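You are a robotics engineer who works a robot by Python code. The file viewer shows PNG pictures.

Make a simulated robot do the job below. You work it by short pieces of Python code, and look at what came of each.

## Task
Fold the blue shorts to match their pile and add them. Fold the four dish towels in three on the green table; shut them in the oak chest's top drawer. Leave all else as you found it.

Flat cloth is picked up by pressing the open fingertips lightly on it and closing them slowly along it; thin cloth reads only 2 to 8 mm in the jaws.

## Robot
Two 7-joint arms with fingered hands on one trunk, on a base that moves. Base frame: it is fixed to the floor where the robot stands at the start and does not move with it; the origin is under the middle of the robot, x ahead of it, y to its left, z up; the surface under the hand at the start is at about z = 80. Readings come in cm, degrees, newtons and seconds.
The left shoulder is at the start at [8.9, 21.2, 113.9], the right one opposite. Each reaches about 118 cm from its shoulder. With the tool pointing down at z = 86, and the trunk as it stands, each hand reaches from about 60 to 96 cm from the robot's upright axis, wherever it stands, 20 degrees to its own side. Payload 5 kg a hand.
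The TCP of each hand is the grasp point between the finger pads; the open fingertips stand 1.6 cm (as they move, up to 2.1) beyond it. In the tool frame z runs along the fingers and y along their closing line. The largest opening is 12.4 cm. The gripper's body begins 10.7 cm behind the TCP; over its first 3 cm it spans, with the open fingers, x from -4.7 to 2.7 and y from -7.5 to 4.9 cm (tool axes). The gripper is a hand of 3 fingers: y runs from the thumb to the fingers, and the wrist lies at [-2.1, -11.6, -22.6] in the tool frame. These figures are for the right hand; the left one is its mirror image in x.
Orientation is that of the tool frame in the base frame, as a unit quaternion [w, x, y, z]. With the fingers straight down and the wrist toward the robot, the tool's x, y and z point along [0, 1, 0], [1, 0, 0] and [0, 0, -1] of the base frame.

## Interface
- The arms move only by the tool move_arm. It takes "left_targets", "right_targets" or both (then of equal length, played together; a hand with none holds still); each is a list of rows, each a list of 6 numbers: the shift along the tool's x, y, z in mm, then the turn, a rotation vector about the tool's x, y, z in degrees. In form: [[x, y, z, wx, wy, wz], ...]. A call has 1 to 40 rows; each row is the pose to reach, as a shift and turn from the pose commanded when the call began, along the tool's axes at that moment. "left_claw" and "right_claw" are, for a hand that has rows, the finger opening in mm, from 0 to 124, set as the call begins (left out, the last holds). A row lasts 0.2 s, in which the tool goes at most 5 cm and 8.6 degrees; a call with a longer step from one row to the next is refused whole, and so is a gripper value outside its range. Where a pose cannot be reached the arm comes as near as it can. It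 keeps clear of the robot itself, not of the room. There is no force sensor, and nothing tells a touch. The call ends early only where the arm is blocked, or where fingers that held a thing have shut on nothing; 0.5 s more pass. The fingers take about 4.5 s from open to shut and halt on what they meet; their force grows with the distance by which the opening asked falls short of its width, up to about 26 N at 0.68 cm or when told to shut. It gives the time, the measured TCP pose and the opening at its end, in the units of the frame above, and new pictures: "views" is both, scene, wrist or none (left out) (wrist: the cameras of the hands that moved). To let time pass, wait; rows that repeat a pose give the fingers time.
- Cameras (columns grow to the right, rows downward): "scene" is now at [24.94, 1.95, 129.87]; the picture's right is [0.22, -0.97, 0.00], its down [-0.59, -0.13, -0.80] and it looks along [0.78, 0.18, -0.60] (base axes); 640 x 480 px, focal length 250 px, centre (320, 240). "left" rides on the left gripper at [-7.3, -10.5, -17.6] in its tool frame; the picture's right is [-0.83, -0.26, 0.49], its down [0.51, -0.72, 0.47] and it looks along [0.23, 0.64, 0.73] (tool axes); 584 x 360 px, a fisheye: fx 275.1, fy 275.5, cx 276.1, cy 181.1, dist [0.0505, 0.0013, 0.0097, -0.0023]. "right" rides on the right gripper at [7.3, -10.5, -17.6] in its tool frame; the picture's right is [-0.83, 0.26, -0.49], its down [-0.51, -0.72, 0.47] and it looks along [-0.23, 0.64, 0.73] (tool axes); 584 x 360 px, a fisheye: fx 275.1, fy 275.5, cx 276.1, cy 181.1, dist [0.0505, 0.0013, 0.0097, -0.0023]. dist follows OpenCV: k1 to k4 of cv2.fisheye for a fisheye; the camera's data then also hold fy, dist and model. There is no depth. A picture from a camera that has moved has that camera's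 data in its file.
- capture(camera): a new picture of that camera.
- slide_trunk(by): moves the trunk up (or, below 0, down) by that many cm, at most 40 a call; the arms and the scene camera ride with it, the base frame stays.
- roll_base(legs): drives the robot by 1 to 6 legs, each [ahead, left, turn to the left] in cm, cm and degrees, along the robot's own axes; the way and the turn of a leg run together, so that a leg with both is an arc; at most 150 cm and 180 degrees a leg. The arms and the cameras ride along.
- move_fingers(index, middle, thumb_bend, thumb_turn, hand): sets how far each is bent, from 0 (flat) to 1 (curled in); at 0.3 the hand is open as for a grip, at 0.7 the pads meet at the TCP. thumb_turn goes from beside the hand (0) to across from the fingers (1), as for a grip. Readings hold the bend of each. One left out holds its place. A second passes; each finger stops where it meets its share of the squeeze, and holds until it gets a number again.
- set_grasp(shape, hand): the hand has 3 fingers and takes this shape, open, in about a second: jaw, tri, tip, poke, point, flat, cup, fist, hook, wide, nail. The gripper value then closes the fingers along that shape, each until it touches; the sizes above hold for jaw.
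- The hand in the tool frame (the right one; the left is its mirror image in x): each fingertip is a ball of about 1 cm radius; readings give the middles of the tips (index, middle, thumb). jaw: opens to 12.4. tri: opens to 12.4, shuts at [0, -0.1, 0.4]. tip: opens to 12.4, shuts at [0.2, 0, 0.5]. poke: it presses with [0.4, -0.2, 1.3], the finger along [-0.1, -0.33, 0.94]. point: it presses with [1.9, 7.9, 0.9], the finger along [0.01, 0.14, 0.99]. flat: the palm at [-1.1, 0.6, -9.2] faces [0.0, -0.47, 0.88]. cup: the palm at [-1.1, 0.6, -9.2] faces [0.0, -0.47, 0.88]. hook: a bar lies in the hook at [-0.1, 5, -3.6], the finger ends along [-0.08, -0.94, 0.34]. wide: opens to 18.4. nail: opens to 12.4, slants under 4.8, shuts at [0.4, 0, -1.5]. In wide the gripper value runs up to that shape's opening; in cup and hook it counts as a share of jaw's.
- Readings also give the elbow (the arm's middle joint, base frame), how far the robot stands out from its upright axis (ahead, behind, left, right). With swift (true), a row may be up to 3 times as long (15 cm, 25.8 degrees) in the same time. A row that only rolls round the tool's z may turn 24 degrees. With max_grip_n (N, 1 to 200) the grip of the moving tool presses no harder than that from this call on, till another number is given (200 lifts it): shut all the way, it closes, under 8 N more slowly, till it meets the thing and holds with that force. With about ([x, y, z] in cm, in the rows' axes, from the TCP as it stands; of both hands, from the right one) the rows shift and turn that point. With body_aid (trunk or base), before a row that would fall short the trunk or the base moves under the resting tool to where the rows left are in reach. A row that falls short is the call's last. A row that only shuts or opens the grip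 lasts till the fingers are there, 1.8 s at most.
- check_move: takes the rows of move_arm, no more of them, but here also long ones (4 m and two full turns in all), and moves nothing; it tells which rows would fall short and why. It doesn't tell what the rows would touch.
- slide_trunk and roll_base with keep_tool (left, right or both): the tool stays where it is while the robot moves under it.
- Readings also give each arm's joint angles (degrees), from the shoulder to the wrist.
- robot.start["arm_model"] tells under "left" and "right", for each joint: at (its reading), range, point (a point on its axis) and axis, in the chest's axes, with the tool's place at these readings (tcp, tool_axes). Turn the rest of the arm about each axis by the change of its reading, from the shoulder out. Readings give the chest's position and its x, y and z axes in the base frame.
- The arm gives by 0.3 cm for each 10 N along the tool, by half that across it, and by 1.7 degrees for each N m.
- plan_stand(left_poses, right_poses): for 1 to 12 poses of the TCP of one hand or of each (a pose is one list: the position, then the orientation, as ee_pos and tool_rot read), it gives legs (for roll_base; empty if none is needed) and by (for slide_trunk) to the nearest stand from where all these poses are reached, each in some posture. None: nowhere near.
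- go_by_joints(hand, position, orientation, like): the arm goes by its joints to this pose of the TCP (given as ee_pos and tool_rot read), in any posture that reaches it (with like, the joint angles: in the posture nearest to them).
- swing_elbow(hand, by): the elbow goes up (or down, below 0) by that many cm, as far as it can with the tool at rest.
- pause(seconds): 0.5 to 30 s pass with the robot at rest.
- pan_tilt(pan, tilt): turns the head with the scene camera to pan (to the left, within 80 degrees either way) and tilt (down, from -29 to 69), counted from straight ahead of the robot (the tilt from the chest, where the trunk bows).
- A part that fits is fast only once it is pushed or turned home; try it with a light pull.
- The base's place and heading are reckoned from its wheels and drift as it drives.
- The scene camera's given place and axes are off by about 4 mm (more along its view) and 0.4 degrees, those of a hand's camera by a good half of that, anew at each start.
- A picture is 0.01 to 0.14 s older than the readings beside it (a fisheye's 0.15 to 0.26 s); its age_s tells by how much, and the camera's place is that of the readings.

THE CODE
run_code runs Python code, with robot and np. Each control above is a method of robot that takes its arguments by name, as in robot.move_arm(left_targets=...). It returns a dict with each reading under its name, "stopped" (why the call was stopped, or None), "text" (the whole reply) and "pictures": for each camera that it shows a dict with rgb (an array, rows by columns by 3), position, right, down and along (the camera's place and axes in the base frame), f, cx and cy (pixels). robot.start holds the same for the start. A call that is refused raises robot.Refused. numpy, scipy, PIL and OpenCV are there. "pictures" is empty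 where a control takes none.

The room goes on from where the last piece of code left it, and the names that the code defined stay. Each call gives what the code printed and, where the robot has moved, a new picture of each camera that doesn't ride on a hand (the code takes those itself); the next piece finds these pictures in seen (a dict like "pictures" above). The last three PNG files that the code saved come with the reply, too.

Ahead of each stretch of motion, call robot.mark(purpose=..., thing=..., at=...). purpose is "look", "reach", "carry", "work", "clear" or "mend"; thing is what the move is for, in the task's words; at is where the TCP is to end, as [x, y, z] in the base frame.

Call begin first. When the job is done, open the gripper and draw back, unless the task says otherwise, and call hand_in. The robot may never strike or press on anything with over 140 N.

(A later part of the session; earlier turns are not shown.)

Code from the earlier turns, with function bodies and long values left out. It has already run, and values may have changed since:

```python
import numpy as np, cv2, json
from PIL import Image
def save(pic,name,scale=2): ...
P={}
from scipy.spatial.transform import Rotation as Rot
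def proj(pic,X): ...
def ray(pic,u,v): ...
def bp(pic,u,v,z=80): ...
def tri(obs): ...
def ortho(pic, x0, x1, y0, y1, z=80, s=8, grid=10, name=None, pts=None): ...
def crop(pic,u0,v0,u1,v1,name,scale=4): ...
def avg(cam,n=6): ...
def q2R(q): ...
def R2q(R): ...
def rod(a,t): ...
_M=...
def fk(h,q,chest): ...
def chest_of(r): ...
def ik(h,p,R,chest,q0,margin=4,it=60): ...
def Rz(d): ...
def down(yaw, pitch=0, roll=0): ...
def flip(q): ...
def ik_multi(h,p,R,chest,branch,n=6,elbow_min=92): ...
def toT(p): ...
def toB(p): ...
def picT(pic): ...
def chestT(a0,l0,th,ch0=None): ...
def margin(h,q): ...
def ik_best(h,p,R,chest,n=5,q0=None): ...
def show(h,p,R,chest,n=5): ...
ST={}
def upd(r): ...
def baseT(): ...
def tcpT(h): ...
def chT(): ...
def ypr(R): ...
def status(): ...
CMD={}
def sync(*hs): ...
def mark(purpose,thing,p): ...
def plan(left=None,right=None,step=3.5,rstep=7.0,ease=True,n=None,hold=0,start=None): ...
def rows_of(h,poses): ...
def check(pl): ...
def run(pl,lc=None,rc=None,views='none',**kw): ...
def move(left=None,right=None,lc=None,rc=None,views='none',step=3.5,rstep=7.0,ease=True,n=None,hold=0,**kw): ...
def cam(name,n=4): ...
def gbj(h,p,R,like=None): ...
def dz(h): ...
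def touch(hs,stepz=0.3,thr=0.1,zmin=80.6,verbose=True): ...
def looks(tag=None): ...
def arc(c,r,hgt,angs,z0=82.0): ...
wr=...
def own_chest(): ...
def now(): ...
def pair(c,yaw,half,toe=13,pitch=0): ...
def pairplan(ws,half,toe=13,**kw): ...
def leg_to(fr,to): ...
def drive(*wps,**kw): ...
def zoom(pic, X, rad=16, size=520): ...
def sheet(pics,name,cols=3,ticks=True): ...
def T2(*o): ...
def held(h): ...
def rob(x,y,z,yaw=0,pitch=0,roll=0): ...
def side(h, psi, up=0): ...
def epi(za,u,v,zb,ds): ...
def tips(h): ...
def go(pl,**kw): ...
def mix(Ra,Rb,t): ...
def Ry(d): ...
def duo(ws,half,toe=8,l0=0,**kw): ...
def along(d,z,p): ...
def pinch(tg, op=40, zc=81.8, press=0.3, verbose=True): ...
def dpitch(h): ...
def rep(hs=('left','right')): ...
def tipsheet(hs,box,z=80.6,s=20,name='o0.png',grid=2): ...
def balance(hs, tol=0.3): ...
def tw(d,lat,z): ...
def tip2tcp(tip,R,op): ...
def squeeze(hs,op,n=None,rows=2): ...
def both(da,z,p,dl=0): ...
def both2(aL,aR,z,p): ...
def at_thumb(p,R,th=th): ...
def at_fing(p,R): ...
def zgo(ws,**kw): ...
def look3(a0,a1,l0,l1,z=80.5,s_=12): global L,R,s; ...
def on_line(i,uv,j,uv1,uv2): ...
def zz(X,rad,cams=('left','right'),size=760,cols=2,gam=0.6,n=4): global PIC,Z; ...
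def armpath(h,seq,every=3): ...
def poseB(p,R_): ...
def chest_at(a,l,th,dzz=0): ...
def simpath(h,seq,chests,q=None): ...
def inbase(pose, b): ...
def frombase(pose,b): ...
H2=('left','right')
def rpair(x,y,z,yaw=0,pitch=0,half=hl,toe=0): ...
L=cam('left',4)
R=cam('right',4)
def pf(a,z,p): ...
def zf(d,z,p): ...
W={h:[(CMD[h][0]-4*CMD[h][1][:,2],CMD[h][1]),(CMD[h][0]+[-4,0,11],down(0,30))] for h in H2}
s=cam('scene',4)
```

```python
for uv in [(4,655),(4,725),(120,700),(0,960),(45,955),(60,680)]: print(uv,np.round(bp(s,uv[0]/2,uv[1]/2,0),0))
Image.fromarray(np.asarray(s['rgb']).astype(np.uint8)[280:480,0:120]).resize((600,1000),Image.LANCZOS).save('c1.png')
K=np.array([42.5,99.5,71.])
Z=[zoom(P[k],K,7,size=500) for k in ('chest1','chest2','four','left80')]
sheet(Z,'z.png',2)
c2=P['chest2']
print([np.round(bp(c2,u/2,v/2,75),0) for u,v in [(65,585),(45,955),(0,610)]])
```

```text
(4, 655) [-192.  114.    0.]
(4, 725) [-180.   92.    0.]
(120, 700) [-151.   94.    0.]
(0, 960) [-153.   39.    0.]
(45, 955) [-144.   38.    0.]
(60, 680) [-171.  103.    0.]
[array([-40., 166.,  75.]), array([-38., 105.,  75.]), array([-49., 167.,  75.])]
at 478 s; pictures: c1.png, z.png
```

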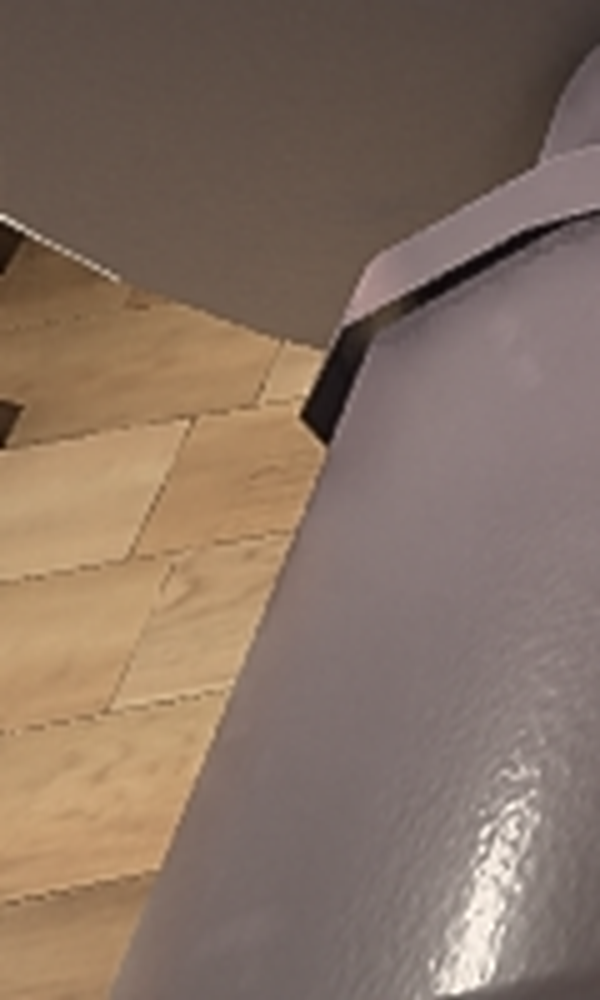

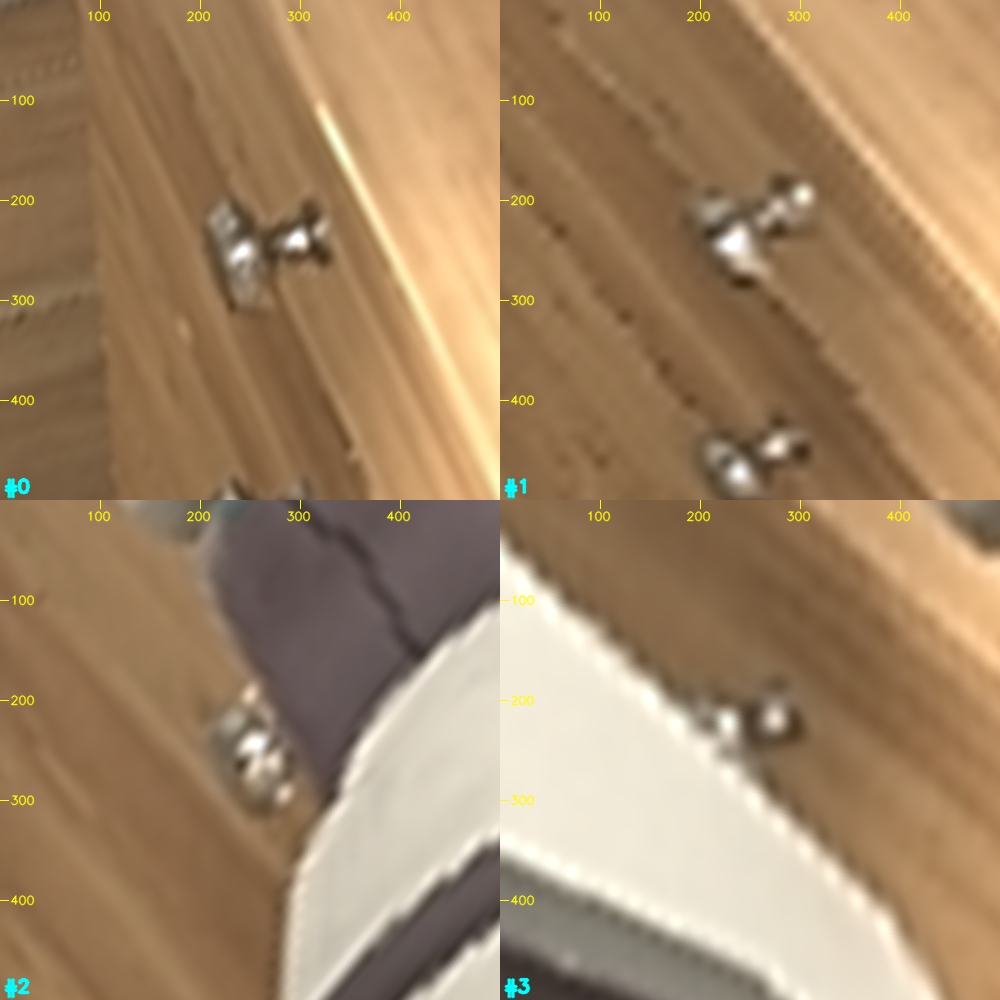

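```python
sync(); b0=baseT()
def simrel(h,b,wps,q=None,dzz=0,start=None,show=True):
    st=start or frombase(inbase(CMD[h],b0),b)
    pl=plan(**{h:wps},ease=False,start={h:st})[h]
    o=simpath(h,pl,[chest_at(*b,dzz)]*len(pl),q)
    if show:
        for i in sorted(set(list(range(0,len(pl),4))+[len(pl)-1])):
            e,qq,pts=o[i]; print('  ',i,np.round(pl[i][0]).astype(int).tolist(),'e%.1f'%e,np.round(qq).astype(int).tolist(),'elb',np.round(pts[3]).astype(int).tolist(),'wr',np.round(pts[5]).astype(int).tolist())
    return pl,o
for b in [(-25,55,25),(-20,55,30)]:
  for nm,Rg in [('side',side('left',0)),('side-10',side('left',0,-12)),('pitch75',down(0,75))]:
    print(b,nm)
    simrel('left',b,[((30,99,72),Rg),((42.7,99,71),Rg),((7,99,71),Rg)])
```

```text
(-25, 55, 25) side
   0 [23, 88, 92] e0.0 [77, 45, -115, 126, -19, -84, 117] elb [-16, 117, 122] wr [2, 81, 104]
   4 [24, 93, 83] e0.0 [63, 47, -112, 110, -39, -77, 153] elb [-21, 116, 116] wr [0, 87, 91]
   8 [26, 97, 76] e0.0 [14, 34, -48, 92, -73, -47, 170] elb [-38, 100, 97] wr [2, 89, 79]
   12 [29, 99, 72] e21.9 [-8, -12, 10, 83, -100, -1, 170] elb [-38, 62, 91] wr [-6, 83, 69]
   16 [41, 99, 71] e0.0 [25, -21, 33, 51, -30, 31, 89] elb [-12, 67, 95] wr [18, 87, 69]
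   20 [31, 99, 71] e0.0 [12, -20, 27, 67, -31, 28, 98] elb [-21, 64, 92] wr [8, 87, 69]
   24 [17, 99, 71] e0.0 [-2, -17, 23, 81, -31, 27, 107] elb [-33, 61, 91] wr [-5, 87, 69]
   27 [7, 99, 71] e0.0 [-12, -14, 23, 87, -29, 30, 111] elb [-41, 59, 92] wr [-16, 87, 69]
(-25, 55, 25) side-10
   0 [23, 88, 91] e0.0 [77, 45, -115, 126, -18, -85, 117] elb [-16, 117, 122] wr [2, 81, 104]
   4 [24, 94, 82] e0.0 [63, 47, -111, 110, -34, -77, 151] elb [-21, 116, 116] wr [1, 87, 91]
   8 [26, 98, 75] e0.0 [29, 41, -70, 93, -54, -60, 170] elb [-32, 107, 102] wr [3, 89, 81]
   12 [31, 99, 72] e8.4 [2, 2, -11, 80, -81, -21, 170] elb [-35, 75, 89] wr [4, 85, 73]
   16 [41, 99, 71] e6.6 [17, 5, -21, 67, -72, -30, 170] elb [-25, 82, 90] wr [16, 87, 74]
   20 [27, 99, 71] e4.8 [0, 4, -10, 84, -80, -22, 170] elb [-37, 76, 89] wr [3, 86, 74]
   24 [14, 99, 71] e0.0 [-8, -19, 23, 92, -57, 16, 126] elb [-35, 58, 92] wr [-9, 87, 74]
   26 [7, 99, 71] e0.0 [-14, -18, 24, 96, -56, 18, 128] elb [-40, 57, 93] wr [-16, 87, 74]
(-25, 55, 25) pitch75
   0 [23, 88, 91] e0.0 [78, 45, -118, 126, -21, -84, 113] elb [-16, 117, 123] wr [2, 81, 104]
   4 [25, 95, 80] e0.0 [68, 44, -124, 101, -57, -75, 138] elb [-18, 116, 117] wr [0, 91, 85]
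   8 [30, 99, 72] e0.0 [57, 28, -124, 56, -82, -88, 169] elb [-13, 106, 107] wr [5, 101, 67]
   12 [41, 99, 71] e9.6 [46, 25, -85, 39, -110, -67, 170] elb [-15, 101, 102] wr [14, 107, 69]
   16 [28, 99, 71] e0.0 [51, 32, -114, 57, -91, -85, 169] elb [-17, 106, 105] wr [3, 101, 66]
   20 [14, 99, 71] e0.0 [47, 42, -117, 70, -95, -92, 163] elb [-25, 111, 106] wr [-11, 101, 66]
   22 [7, 99, 71] e0.0 [44, 46, -118, 74, -97, -96, 161] elb [-29, 112, 107] wr [-18, 101, 66]
(-20, 55, 30) side
   0 [25, 91, 92] e0.0 [77, 45, -115, 126, -19, -84, 117] elb [-16, 118, 122] wr [5, 83, 104]
   4 [26, 95, 83] e0.0 [63, 46, -112, 111, -39, -76, 152] elb [-21, 116, 115] wr [3, 88, 91]
   8 [27, 98, 76] e0.0 [15, 35, -52, 94, -72, -47, 170] elb [-36, 99, 97] wr [3, 89, 79]
   12 [29, 99, 72] e21.8 [-11, 7, -15, 86, -77, -18, 170] elb [-43, 72, 91] wr [-5, 82, 70]
   16 [41, 99, 71] e0.0 [19, -21, 24, 56, -29, 29, 92] elb [-12, 66, 93] wr [18, 87, 69]
   20 [31, 99, 71] e0.0 [7, -18, 19, 71, -30, 27, 100] elb [-21, 63, 91] wr [8, 87, 69]
   24 [17, 99, 71] e0.0 [-7, -14, 17, 83, -29, 27, 108] elb [-32, 60, 91] wr [-5, 87, 69]
   27 [7, 99, 71] e0.0 [-16, -10, 18, 88, -27, 30, 112] elb [-40, 59, 93] wr [-16, 87, 69]
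(-20, 55, 30) side-10
   0 [25, 91, 91] e0.0 [77, 44, -115, 126, -18, -85, 117] elb [-16, 117, 122] wr [5, 83, 104]
   4 [26, 95, 82] e0.0 [63, 45, -112, 111, -34, -77, 151] elb [-21, 116, 115] wr [4, 87, 91]
   8 [27, 98, 75] e0.0 [29, 40, -73, 95, -55, -60, 170] elb [-31, 106, 101] wr [4, 89, 81]
   12 [31, 99, 72] e8.0 [0, 6, -16, 83, -78, -22, 170] elb [-35, 75, 90] wr [5, 85, 73]
   16 [41, 99, 71] e5.1 [11, -16, 8, 72, -104, -5, 170] elb [-19, 66, 91] wr [16, 86, 74]
   20 [27, 99, 71] e10.4 [-5, 9, -17, 86, -76, -23, 170] elb [-39, 76, 90] wr [0, 85, 72]
   24 [14, 99, 71] e0.0 [-11, -18, 21, 94, -63, 19, 132] elb [-33, 56, 93] wr [-9, 87, 74]
   26 [7, 99, 71] e0.0 [-16, -16, 23, 97, -61, 22, 134] elb [-38, 55, 94] wr [-16, 87, 74]
(-20, 55, 30) pitch75
   0 [25, 91, 91] e0.0 [78, 44, -118, 125, -22, -83, 113] elb [-16, 118, 123] wr [4, 83, 103]
   4 [26, 97, 79] e0.0 [67, 42, -124, 99, -61, -75, 140] elb [-18, 115, 116] wr [2, 93, 83]
   8 [31, 99, 72] e0.0 [57, 28, -126, 59, -85, -88, 168] elb [-12, 107, 107] wr [6, 101, 66]
   12 [41, 99, 71] e4.7 [50, 23, -99, 45, -102, -72, 170] elb [-12, 102, 103] wr [15, 103, 68]
   16 [27, 99, 71] e0.0 [52, 31, -119, 61, -92, -86, 168] elb [-16, 107, 105] wr [3, 101, 66]
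   20 [14, 99, 71] e0.0 [49, 41, -122, 72, -97, -94, 163] elb [-24, 111, 107] wr [-11, 101, 66]
   22 [7, 99, 71] e0.0 [47, 45, -124, 75, -99, -98, 162] elb [-28, 112, 108] wr [-18, 101, 66]
at 478 s; pictures: none, as the robot has not moved
```

```python
def knobR(p,phi,yaw=0): return Rot.from_euler('x',phi,degrees=True).as_matrix()@down(yaw,p)
rng=_M['left']['rng']; res=[]
for b in [(-25,55,25),(-20,55,30),(-15,52,40),(-10,48,50),(-5,45,60)]:
  for p in (60,70,80):
    for phi in (-30,0,30,60):
        Rg=knobR(p,phi)
        pl,o=simrel('left',b,[((30,99,73),Rg),((42.7,99,71),Rg),((7,99,71),Rg)],show=False)
        Q=np.array([x[1] for x in o]); m=np.minimum(Q-rng[:,0],rng[:,1]-Q).min(0)
        res.append((m[[0,1,2,4,5,6]].min(),max(x[0] for x in o),b,p,phi,np.round(Q[:,3].min()),np.round(Q[-1]).astype(int).tolist(),np.round(o[-1][2][3]).astype(int).tolist(),np.round(o[-1][2][5]).astype(int).tolist()))
for r_ in sorted(res,key=lambda r:-r[0])[:25]: print('%.0f e%.1f'%r_[:2],*r_[2:])
```

```text
7 e0.0 (-25, 55, 25) 70 30 43.0 [59, 44, -140, 81, -92, -96, 130] [-23, 114, 112] [-18, 102, 69]
6 e0.0 (-25, 55, 25) 60 30 57.0 [62, 47, -141, 89, -85, -88, 125] [-23, 116, 114] [-18, 100, 73]
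6 e0.0 (-20, 55, 30) 80 30 27.0 [56, 40, -141, 71, -101, -105, 134] [-21, 112, 109] [-17, 105, 66]
5 e0.0 (-20, 55, 30) 60 0 59.0 [57, 50, -134, 88, -91, -85, 157] [-27, 115, 113] [-18, 101, 72]
5 e0.0 (-20, 55, 30) 70 30 49.0 [59, 43, -142, 81, -95, -96, 130] [-22, 114, 112] [-18, 102, 69]
5 e0.0 (-15, 52, 40) 80 30 20.0 [58, 37, -142, 67, -106, -103, 140] [-24, 108, 109] [-17, 105, 66]
4 e0.0 (-20, 55, 30) 60 30 62.0 [62, 46, -143, 90, -89, -88, 125] [-23, 116, 114] [-18, 100, 73]
3 e0.0 (-15, 52, 40) 70 30 46.0 [62, 41, -144, 77, -101, -93, 136] [-25, 110, 112] [-18, 102, 69]
3 e0.1 (-25, 55, 25) 80 30 9.0 [55, 40, -140, 71, -97, -104, 134] [-22, 112, 109] [-17, 105, 66]
3 e0.0 (-10, 48, 50) 70 30 39.0 [64, 38, -144, 71, -108, -92, 145] [-27, 104, 113] [-18, 102, 69]
2 e0.0 (-5, 45, 60) 70 30 29.0 [66, 34, -145, 64, -113, -92, 153] [-28, 97, 112] [-18, 102, 69]
2 e0.0 (-15, 52, 40) 60 30 58.0 [66, 44, -145, 87, -95, -84, 131] [-26, 112, 115] [-18, 100, 73]
2 e29.8 (-25, 55, 25) 60 -30 64.0 [33, 62, -97, 93, -90, -70, 170] [-40, 116, 114] [-22, 102, 76]
2 e0.0 (-25, 55, 25) 60 0 53.0 [56, 50, -131, 87, -87, -86, 156] [-27, 116, 113] [-18, 101, 72]
2 e0.0 (-25, 55, 25) 60 60 58.0 [64, 44, -145, 91, -83, -88, 94] [-21, 115, 115] [-18, 99, 73]
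2 e46.6 (-25, 55, 25) 70 -30 61.0 [33, 60, -95, 87, -96, -79, 170] [-40, 115, 113] [-21, 105, 74]
2 e1.2 (-25, 55, 25) 70 0 46.0 [44, 49, -115, 79, -98, -89, 160] [-31, 113, 109] [-18, 101, 68]
2 e0.0 (-25, 55, 25) 70 60 48.0 [63, 44, -145, 84, -93, -90, 100] [-21, 115, 114] [-18, 103, 71]
2 e26.0 (-25, 55, 25) 80 -30 55.0 [26, 65, -79, 79, -112, -79, 170] [-43, 116, 115] [-22, 119, 76]
2 e12.5 (-25, 55, 25) 80 0 34.0 [44, 43, -120, 69, -97, -103, 163] [-27, 110, 106] [-17, 101, 64]
2 e0.0 (-25, 55, 25) 80 60 33.0 [61, 43, -145, 76, -102, -94, 106] [-21, 114, 113] [-17, 107, 69]
2 e36.7 (-20, 55, 30) 60 -30 68.0 [64, 45, -145, 94, -76, -92, 170] [-22, 116, 115] [-18, 98, 74]
2 e0.0 (-20, 55, 30) 60 60 64.0 [63, 45, -145, 91, -88, -86, 94] [-22, 115, 114] [-18, 99, 73]
2 e22.7 (-20, 55, 30) 70 -30 64.0 [55, 55, -131, 89, -87, -91, 170] [-31, 116, 115] [-21, 103, 74]
2 e0.8 (-20, 55, 30) 70 0 49.0 [47, 48, -122, 79, -100, -91, 160] [-29, 113, 109] [-18, 101, 68]
at 478 s; pictures: none, as the robot has not moved
```

```python
def chk_at(b,**W):
    W2={h:[frombase(inbase((np.array(p,float),R_),b),baseT()) for p,R_ in w] for h,w in W.items()}
    pl=plan(**W2,ease=False,step=4.0,rstep=8); t=check(pl); return len(next(iter(pl.values()))),t.split('\n')[0][:300] if t.startswith('every') else t[:500]
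for b in [(-22,55,28),(-18,55,30)]:
  for p,phi in [(70,25),(70,0),(80,30),(60,20),(90,30)]:
    Rg=knobR(p,phi)
    print(b,p,phi,chk_at(b,left=[((30,99,73),Rg),((42.7,99,71),Rg),((5,99,71),Rg)]))
  Rg=side('left',0); print(b,'side',chk_at(b,left=[((30,99,73),Rg),((42.7,99,71),Rg),((5,99,71),Rg)]))
```

```text
(-22, 55, 28) 70 25 (21, 'every row is in reach')
(-22, 55, 28) 70 0 (20, 'every row is in reach')
(-22, 55, 28) 80 30 (22, 'every row is in reach')
(-22, 55, 28) 60 20 (20, 'every row is in reach')
(-22, 55, 28) 90 30 (23, 'left hand would fall short: row 12, 13, 14, 15 (row 12: joint 7 at its end (1 is at the shoulder); short by 1.9 cm and 0.0 degrees; another posture of the arm reaches the last pose; with body_aid the robot looks for a place from which the rows are in reach)\nleft fingertips at the last pose, as now bent (base frame): [[15.7, 52.1, 72.5], [16.2, 54.1, 73.7], [16.3, 54.9, 69.2]]')
(-22, 55, 28) side (25, 'left hand would fall short: row 9, 10, 11, 12, 13, 14, 15, 16, 17, 18, 19, 20, 21, 22, 23, 24, 25 (row 9: joint 7 at its end (1 is at the shoulder); short by 0.6 cm and 2.0 degrees; another posture of the arm reaches the last pose; with body_aid the robot looks for a place from which the rows are in reach)\nleft fingertips at the last pose, as now bent (base frame): [[16.6, 55.8, 71.9], [16.6, 55.9, 69.5], [15.5, 51.7, 71.1]]')
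(-18, 55, 30) 70 25 (21, 'every row is in reach')
(-18, 55, 30) 70 0 (20, 'every row is in reach')
(-18, 55, 30) 80 30 (22, 'every row is in reach')
(-18, 55, 30) 60 20 (20, 'every row is in reach')
(-18, 55, 30) 90 30 (23, 'left hand would fall short: row 13, 14 (row 13: the arm is stretched; short by 3.0 cm and 0.0 degrees; another posture of the arm reaches the last pose; with body_aid the robot looks for a place from which the rows are in reach)\nleft fingertips at the last pose, as now bent (base frame): [[13.1, 51.8, 72.5], [13.6, 53.8, 73.7], [13.7, 54.6, 69.2]]')
(-18, 55, 30) side (25, 'left hand would fall short: row 9, 10, 11, 12, 13, 14, 15, 16, 17, 18, 19, 20, 21, 22, 23, 24, 25 (row 9: joint 7 at its end (1 is at the shoulder); short by 0.6 cm and 3.0 degrees; another posture of the arm reaches the last pose; with body_aid the robot looks for a place from which the rows are in reach)\nleft fingertips at the last pose, as now bent (base frame): [[14.1, 55.5, 71.9], [14.1, 55.6, 69.5], [12.9, 51.4, 71.1]]')
at 478 s; pictures: scene
```

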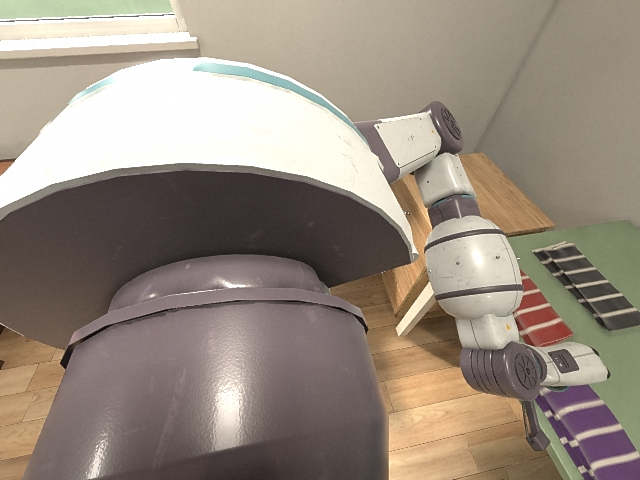

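```python
mark('reach',"oak chest's top drawer",(42.7,99,71))
upd(robot.pan_tilt(pan=6,tilt=52))
r=drive((-18,55,30)); status()
s=cam('scene',6); save(s,'s0.png',2); P['chest3']=s
ortho(s,-60,100,30,170,z=75,s=6,grid=10,name='o1.png')
```

```text
t 483.0 base [-17.7, 54.7, 29.9] chest [-18.5, 54.4, 137.5] bow 8.8 travel [-55.5, 0.8] stopped None
   left [27.05, 89.91, 94.25] [30.3, 30.1, -0.1] w 2.18 q [80, 43, -115, 129, -12, -88, 109] elbow [-12, 117, 124]
  right [39.46, 69.61, 94.45] [30.0, 30.1, -0.0] w 2.29 q [20, 46, -44, 130, -19, -65, 67] elbow [18, 13, 103]
at 483 s; pictures: scene, s0.png, o1.png
```

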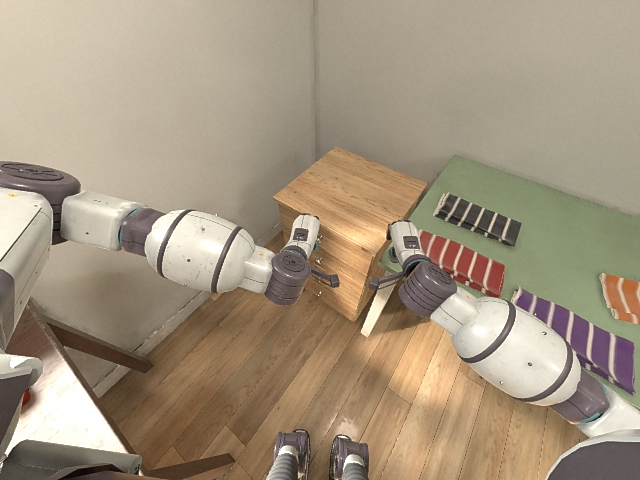

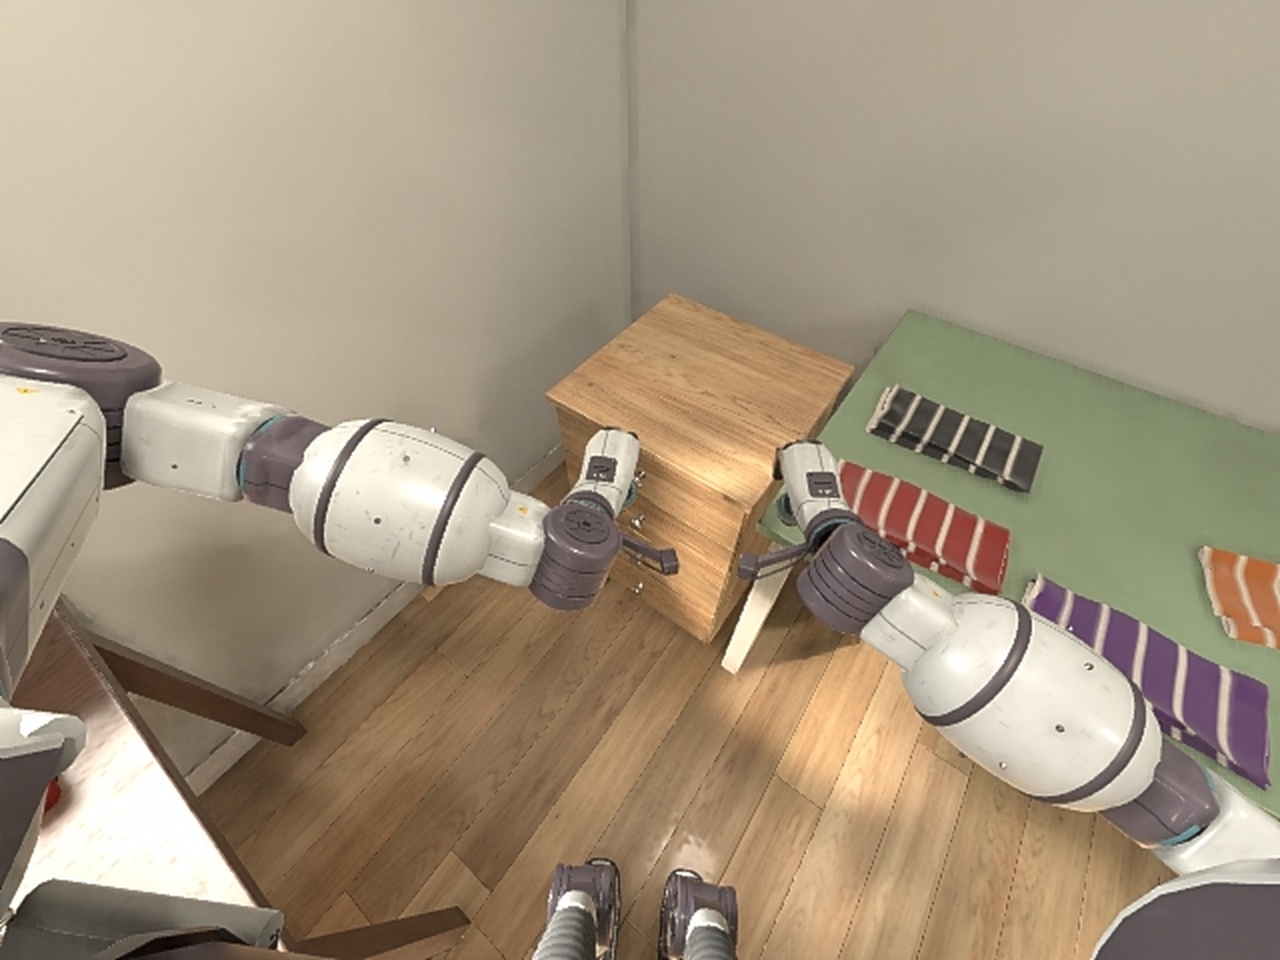

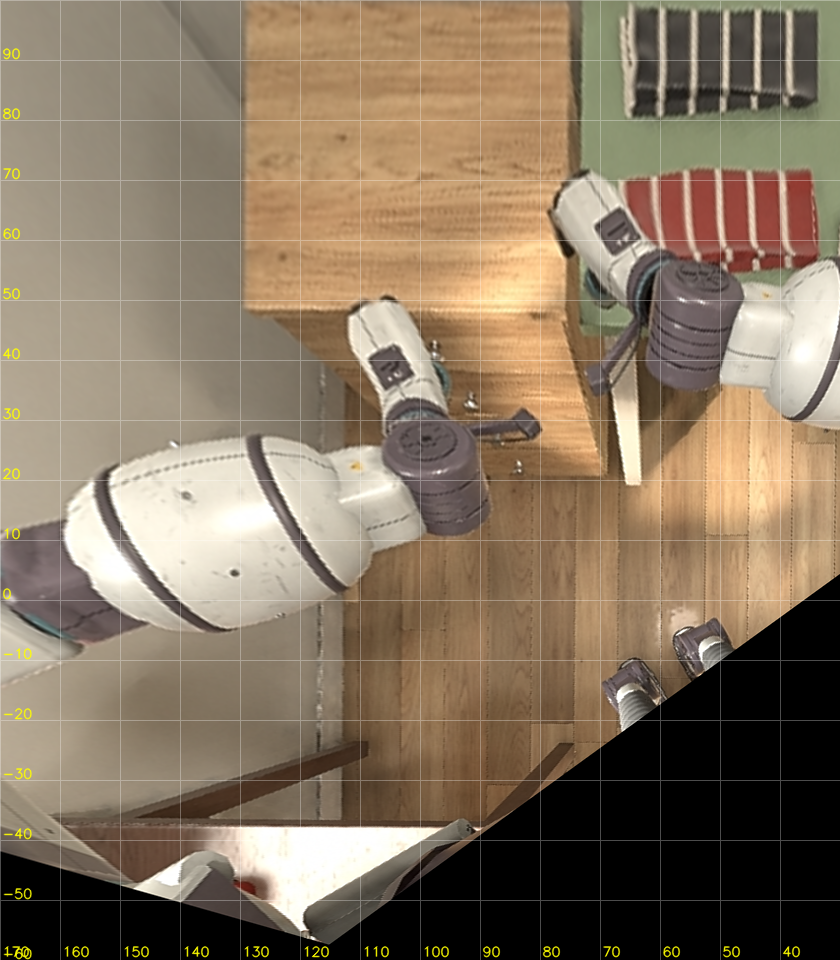

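```python
RK=knobR(70,25)
pl=plan(left=[((33.5,99,72.5),RK)],step=4,rstep=7); armpath('left',pl['left'])
go(pl,lc=56); status()
K=np.array([42.3,99.3,71.])
zz(K,9,cams=('left','scene','right'),size=620,cols=3,n=6); wr(PIC['left'],PIC['right'],'w0.png')
```

```text
left 0 e 0.0 [80, 43, -116, 128, -16, -87, 110] elbow [-13, 117, 124] wrist [7, 82, 107]
left 3 e 0.0 [76, 43, -124, 116, -41, -78, 116] elbow [-14, 117, 121] wrist [6, 87, 95]
left 6 e 0.0 [71, 39, -130, 96, -66, -75, 128] elbow [-12, 115, 117] wrist [6, 94, 83]
left 9 e 0.0 [65, 31, -133, 71, -83, -81, 141] elbow [-9, 110, 112] wrist [8, 101, 72]
left 10 e 0.0 [64, 30, -134, 67, -85, -82, 143] elbow [-8, 109, 111] wrist [8, 102, 71]
t 486.4 base [-17.7, 54.6, 29.9] chest [-18.5, 54.2, 137.6] bow 8.7 travel [-55.5, 0.8] stopped None
   left [33.51, 98.9, 72.54] [-49.6, 58.3, 53.9] w 5.29 q [60, 33, -124, 66, -93, -77, 143] elbow [-12, 109, 109]
  right [39.49, 69.38, 94.45] [30.0, 30.1, -0.0] w 2.29 q [20, 46, -44, 130, -19, -65, 67] elbow [18, 13, 103]
at 486 s; pictures: scene, z.png, w0.png
```

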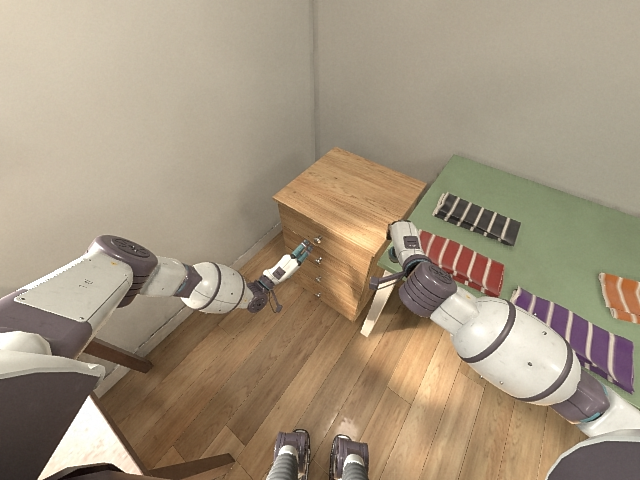

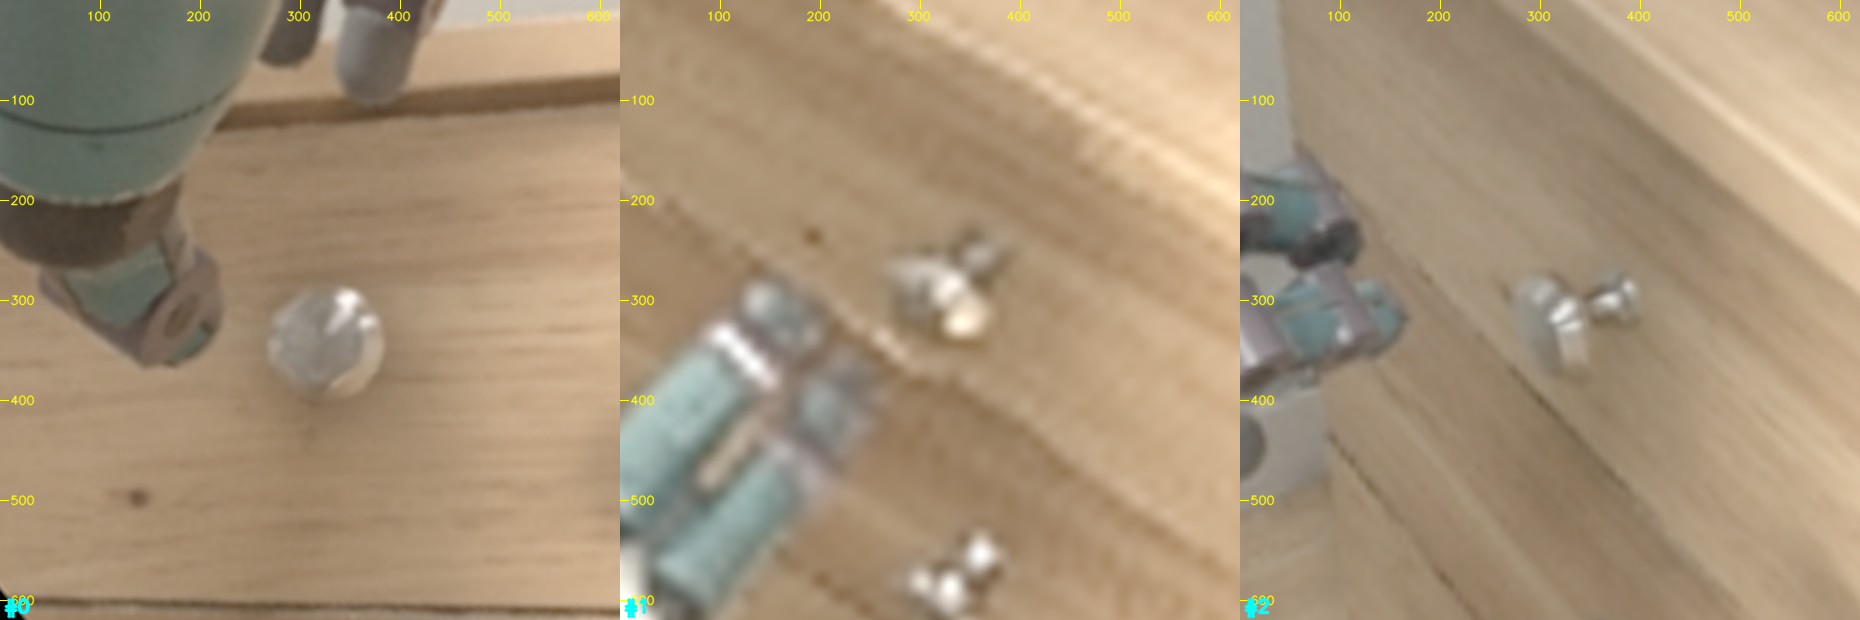

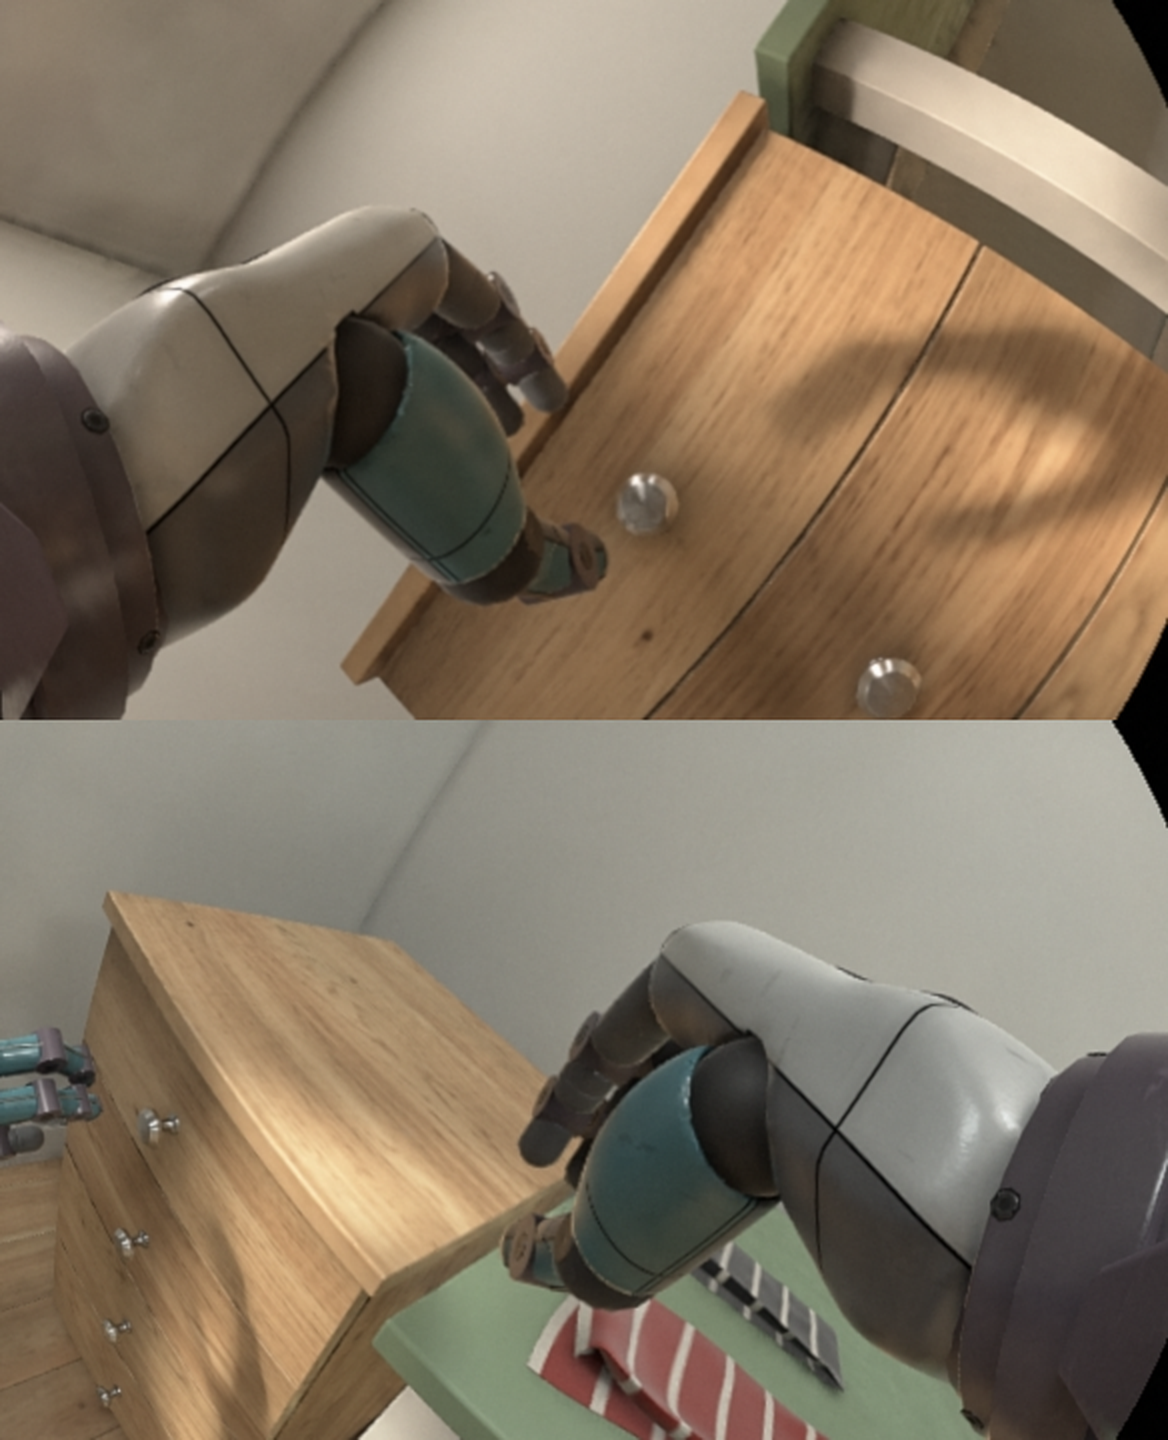

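```python
Kh=T2((0,326,343),(2,313,325)); T2((0,326,343),(1,318,296)); T2((0,326,343),(1,318,296),(2,313,325)); T2((1,362,252),(2,387,296))
print(on_line(2,(387,296),0,(326,343),(400,343)))
L,R=PIC['left'],PIC['right']; P['knobL']=L; P['knobR']=R
for nm,a,b in [('top FL',(341,665),(110,891-720)),('top FR',(743,91),(384,1282-720)),('drawer TR',(771,130),(364,1294-720)),('drawer BR',(980,246),(272,1432-720))]:
    print(nm,tri([(L,a[0]/2,a[1]/2),(R,b[0]/2,b[1]/2)]))
print('knob dia',116/620*18*np.linalg.norm(Kh-L['position'])/np.linalg.norm(K-L['position']))
print('left tips',tips('left'))
print([np.round(proj(Z[2],t)) for t in tips('left')],[np.round(proj(Z[0],t)) for t in tips('left')],[np.round(proj(Z[1],t)) for t in tips('left')])
```

```text
[42.5 99.1 70.2] [[-7.5, -5.7], [5.7, 7.4]]
[43.3 99.4 70.3] [[-11.9, -3.9], [10.9, 6.5]]
[42.9 99.3 70.3] [[-14.0, -6.2], [2.4, 15.8], [12.0, -4.5]]
[ 45.8 100.1  69.4] [[-2.6, 3.2], [3.2, -2.4]]
[44.96318626 99.14456819 70.39457118]
top FL (array([ 44.50211198, 123.81117973,  80.25312022]), [[-1.3, 0.2], [0.6, 0.8]])
top FR (array([43.54417367, 74.44810146, 79.94640749]), [[-0.7, 0.5], [0.1, 1.0]])
drawer TR (array([44.40812396, 75.57220647, 77.0592494 ]), [[0.8, -0.5], [-0.1, -1.0]])
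drawer BR (array([41.67585324, 75.66385656, 62.03356277]), [[12.3, -9.7], [-0.4, -11.0]])
knob dia 3.367003559898832
left tips [[ 35.27060578  96.67296084  75.26257214]
 [ 35.30527549  98.94987012  76.31873603]
 [ 32.60527263 100.48796379  69.23783549]]
[array([134., 338.]), array([ 88., 257.]), array([ -4., 461.])] [array([368.,  69.]), array([270.,  34.]), array([162., 318.])] [array([230., 425.]), array([163., 360.]), array([ 69., 545.])]
at 486 s; pictures: none, as the robot has not moved
```

```python
T2((0,319,344),(2,305,342)); print(on_line(2,(379,313),0,(319,344),(400,344)))
s=PIC['scene']
ortho(s,35,100,60,130,z=80.3,s=14,grid=5,name='o1.png')
for p,phi in [(70,25)]:
    Rg=knobR(p,phi); print(np.round(Rg,2))
    for w,zt in [(3.8,0.45),(2.6,0.45),(2.0,0.45)]:
        print(w,[np.round(Rg@np.array(t),2).tolist() for t in [(-0.85,w,zt),(1.58,w,zt+.05),(0,-w,zt-.1)]])
```

```text
[42. 99. 70.] [[-2.2, -1.6], [1.6, 2.1]]
[44.39392857 98.75392674 70.27553704]
[[ 0.    0.34  0.94]
 [ 0.91 -0.4   0.14]
 [ 0.42  0.85 -0.31]]
3.8 [[1.72, -2.21, 2.74], [1.77, -0.0, 3.75], [-0.97, 1.56, -3.34]]
2.6 [[1.31, -1.74, 1.72], [1.36, 0.47, 2.73], [-0.56, 1.08, -2.32]]
2.0 [[1.11, -1.5, 1.2], [1.15, 0.71, 2.22], [-0.36, 0.84, -1.81]]
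at 486 s; pictures: o1.png
```

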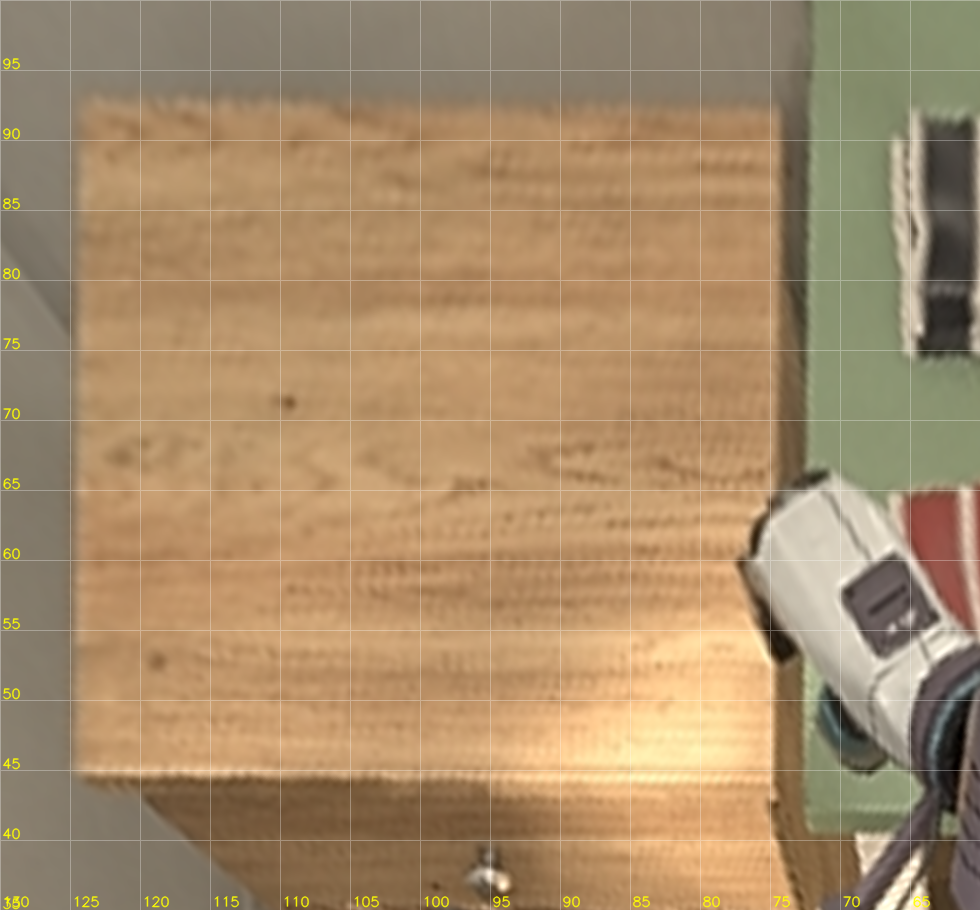

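```python
RK=knobR(80,30); off=RK@np.array([0.25,0,0.45]); G=np.array([42.25,99.0-off[1],70.05-off[2]]); print(G)
u_=np.array([-1,0.009,0])
pl=plan(left=[(G+4.5*u_,RK),(G,RK)],step=2.0,rstep=4); armpath('left',pl['left'])
pl2=plan(left=[(G+4.5*u_,RK),(G,RK),(G+38*u_,RK)],ease=False); print(check(pl2)[:200])
```

```text
[42.25       98.74442281 69.99267268]
left 0 e 0.0 [59, 32, -124, 64, -93, -78, 144] elbow [-11, 109, 109] wrist [9, 102, 70]
left 3 e 0.0 [55, 22, -123, 43, -98, -85, 152] elbow [-8, 102, 104] wrist [13, 104, 65]
left 6 e 0.0 [53, 15, -123, 30, -97, -85, 158] elbow [-5, 97, 102] wrist [17, 104, 65]
left 7 e 0.0 [53, 14, -123, 28, -97, -85, 159] elbow [-4, 97, 102] wrist [18, 104, 65]
every row is in reach
left fingertips at the last pose, as now bent (base frame): [[-20.2, 94.5, 72.8], [-20.8, 96.5, 74.0], [-22.8, 98.4, 66.7]]
at 486 s; pictures: scene
```

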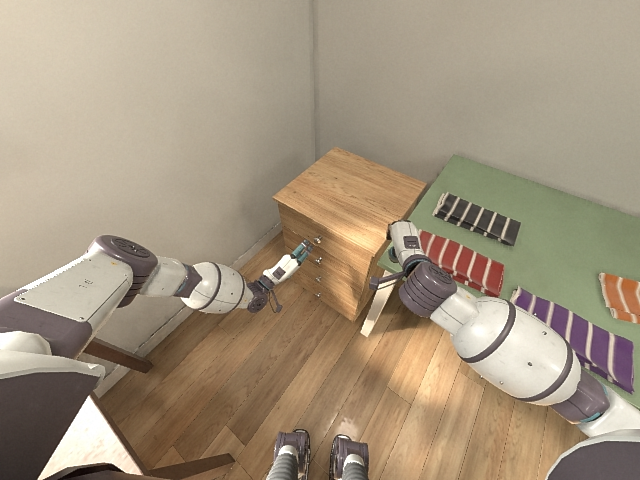

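```python
go(pl); status(); print(tips('left'))
zz(np.array([42.3,99.0,70.]),7,cams=('left','scene','right'),size=620,cols=3,n=6)
```

```text
t 488.3 base [-17.7, 54.6, 29.9] chest [-18.5, 54.2, 137.6] bow 8.7 travel [-55.5, 0.8] stopped None
   left [42.27, 98.63, 70.07] [-70.3, 58.3, 72.7] w 5.29 q [53, 14, -122, 29, -98, -84, 159] elbow [-4, 97, 102]
  right [39.51, 69.37, 94.46] [30.0, 30.1, -0.0] w 2.29 q [20, 46, -44, 130, -19, -65, 67] elbow [18, 13, 103]
[[ 43.43816674  96.0428038   72.80019803]
 [ 43.48093972  98.21563078  74.0563801 ]
 [ 42.00237213 100.54740104  66.83339005]]
at 488 s; pictures: scene, z.png
```

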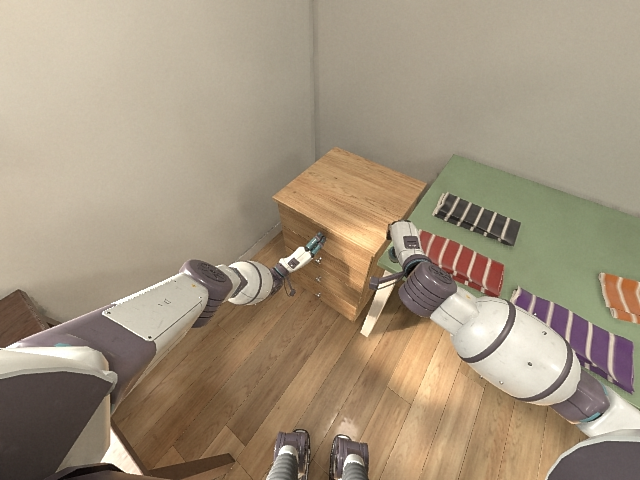

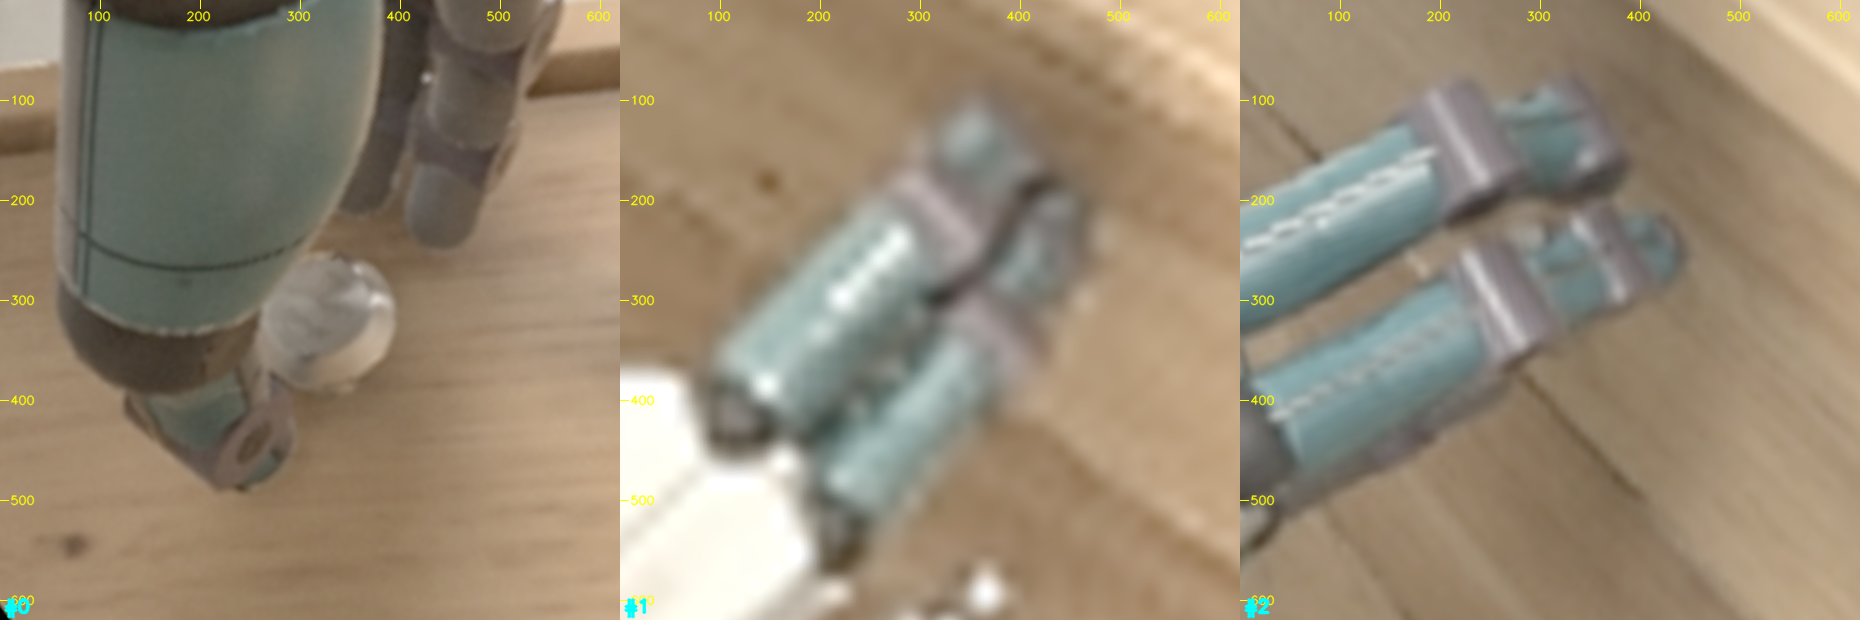

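```python
print([np.round(proj(Z[0],t)) for t in tips('left')],np.round(proj(Z[0],[42.1,99,70.0])),np.round(proj(Z[0],[43.1,99,70.0])))
print([np.round(proj(Z[2],t)) for t in tips('left')],np.round(proj(Z[2],[42.1,99,70.0])))
Zold=zoom(P['knobL'],K,9,size=620)
print(tri([(Zold,326,343),(Z[0],327,322)]), Zold['position'],Z[0]['position'])
print(tri([(Zold,139,497),(Z[0],73,546)]))
```

```text
[array([436., 220.]), array([348., 186.]), array([235., 443.])] [309. 306.] [315. 325.]
[array([433., 267.]), array([376., 168.]), array([263., 379.])] [303. 313.]
(array([43.20644545, 98.86150384, 70.1362313 ]), [[4.1, 0.3], [-5.1, -0.4]]) [13.37069184 93.97246139 65.93      ] [23.06023953 95.96631832 60.2       ]
(array([ 45.49339246, 105.423789  ,  65.6335202 ]), [[2.0, -0.5], [-2.8, 0.5]])
at 488 s; pictures: none, as the robot has not moved
```

```python
G=G+[0.5,0,0]
go(plan(left=[(G,RK)],ease=False,hold=5),lc=0,max_grip_n=200); status(); print(ST['left_fingertips'],tips('left'))
zz(np.array([42.8,99.0,70.]),7,cams=('left','scene','right'),size=620,cols=3,n=6)
```

```text
t 490.0 base [-17.7, 54.6, 29.9] chest [-18.5, 54.1, 137.6] bow 8.7 travel [-55.5, 0.8] stopped None
   left [42.71, 98.55, 70.08] [-70.3, 58.3, 72.7] w 2.55 q [53, 14, -122, 28, -98, -84, 160] elbow [-4, 96, 102]
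  right [39.49, 69.35, 94.46] [30.0, 30.1, -0.0] w 2.29 q [20, 46, -44, 130, -19, -65, 67] elbow [18, 13, 103]
[[-0.79, 1.95, 0.6], [1.55, 1.82, 0.48], [-0.05, -3.07, 0.42]] [[ 43.64171176  96.95530192  71.24788965]
 [ 43.51289385  99.03280701  72.33153098]
 [ 42.57730847 100.06568154  67.37839559]]
at 490 s; pictures: scene, z.png
```

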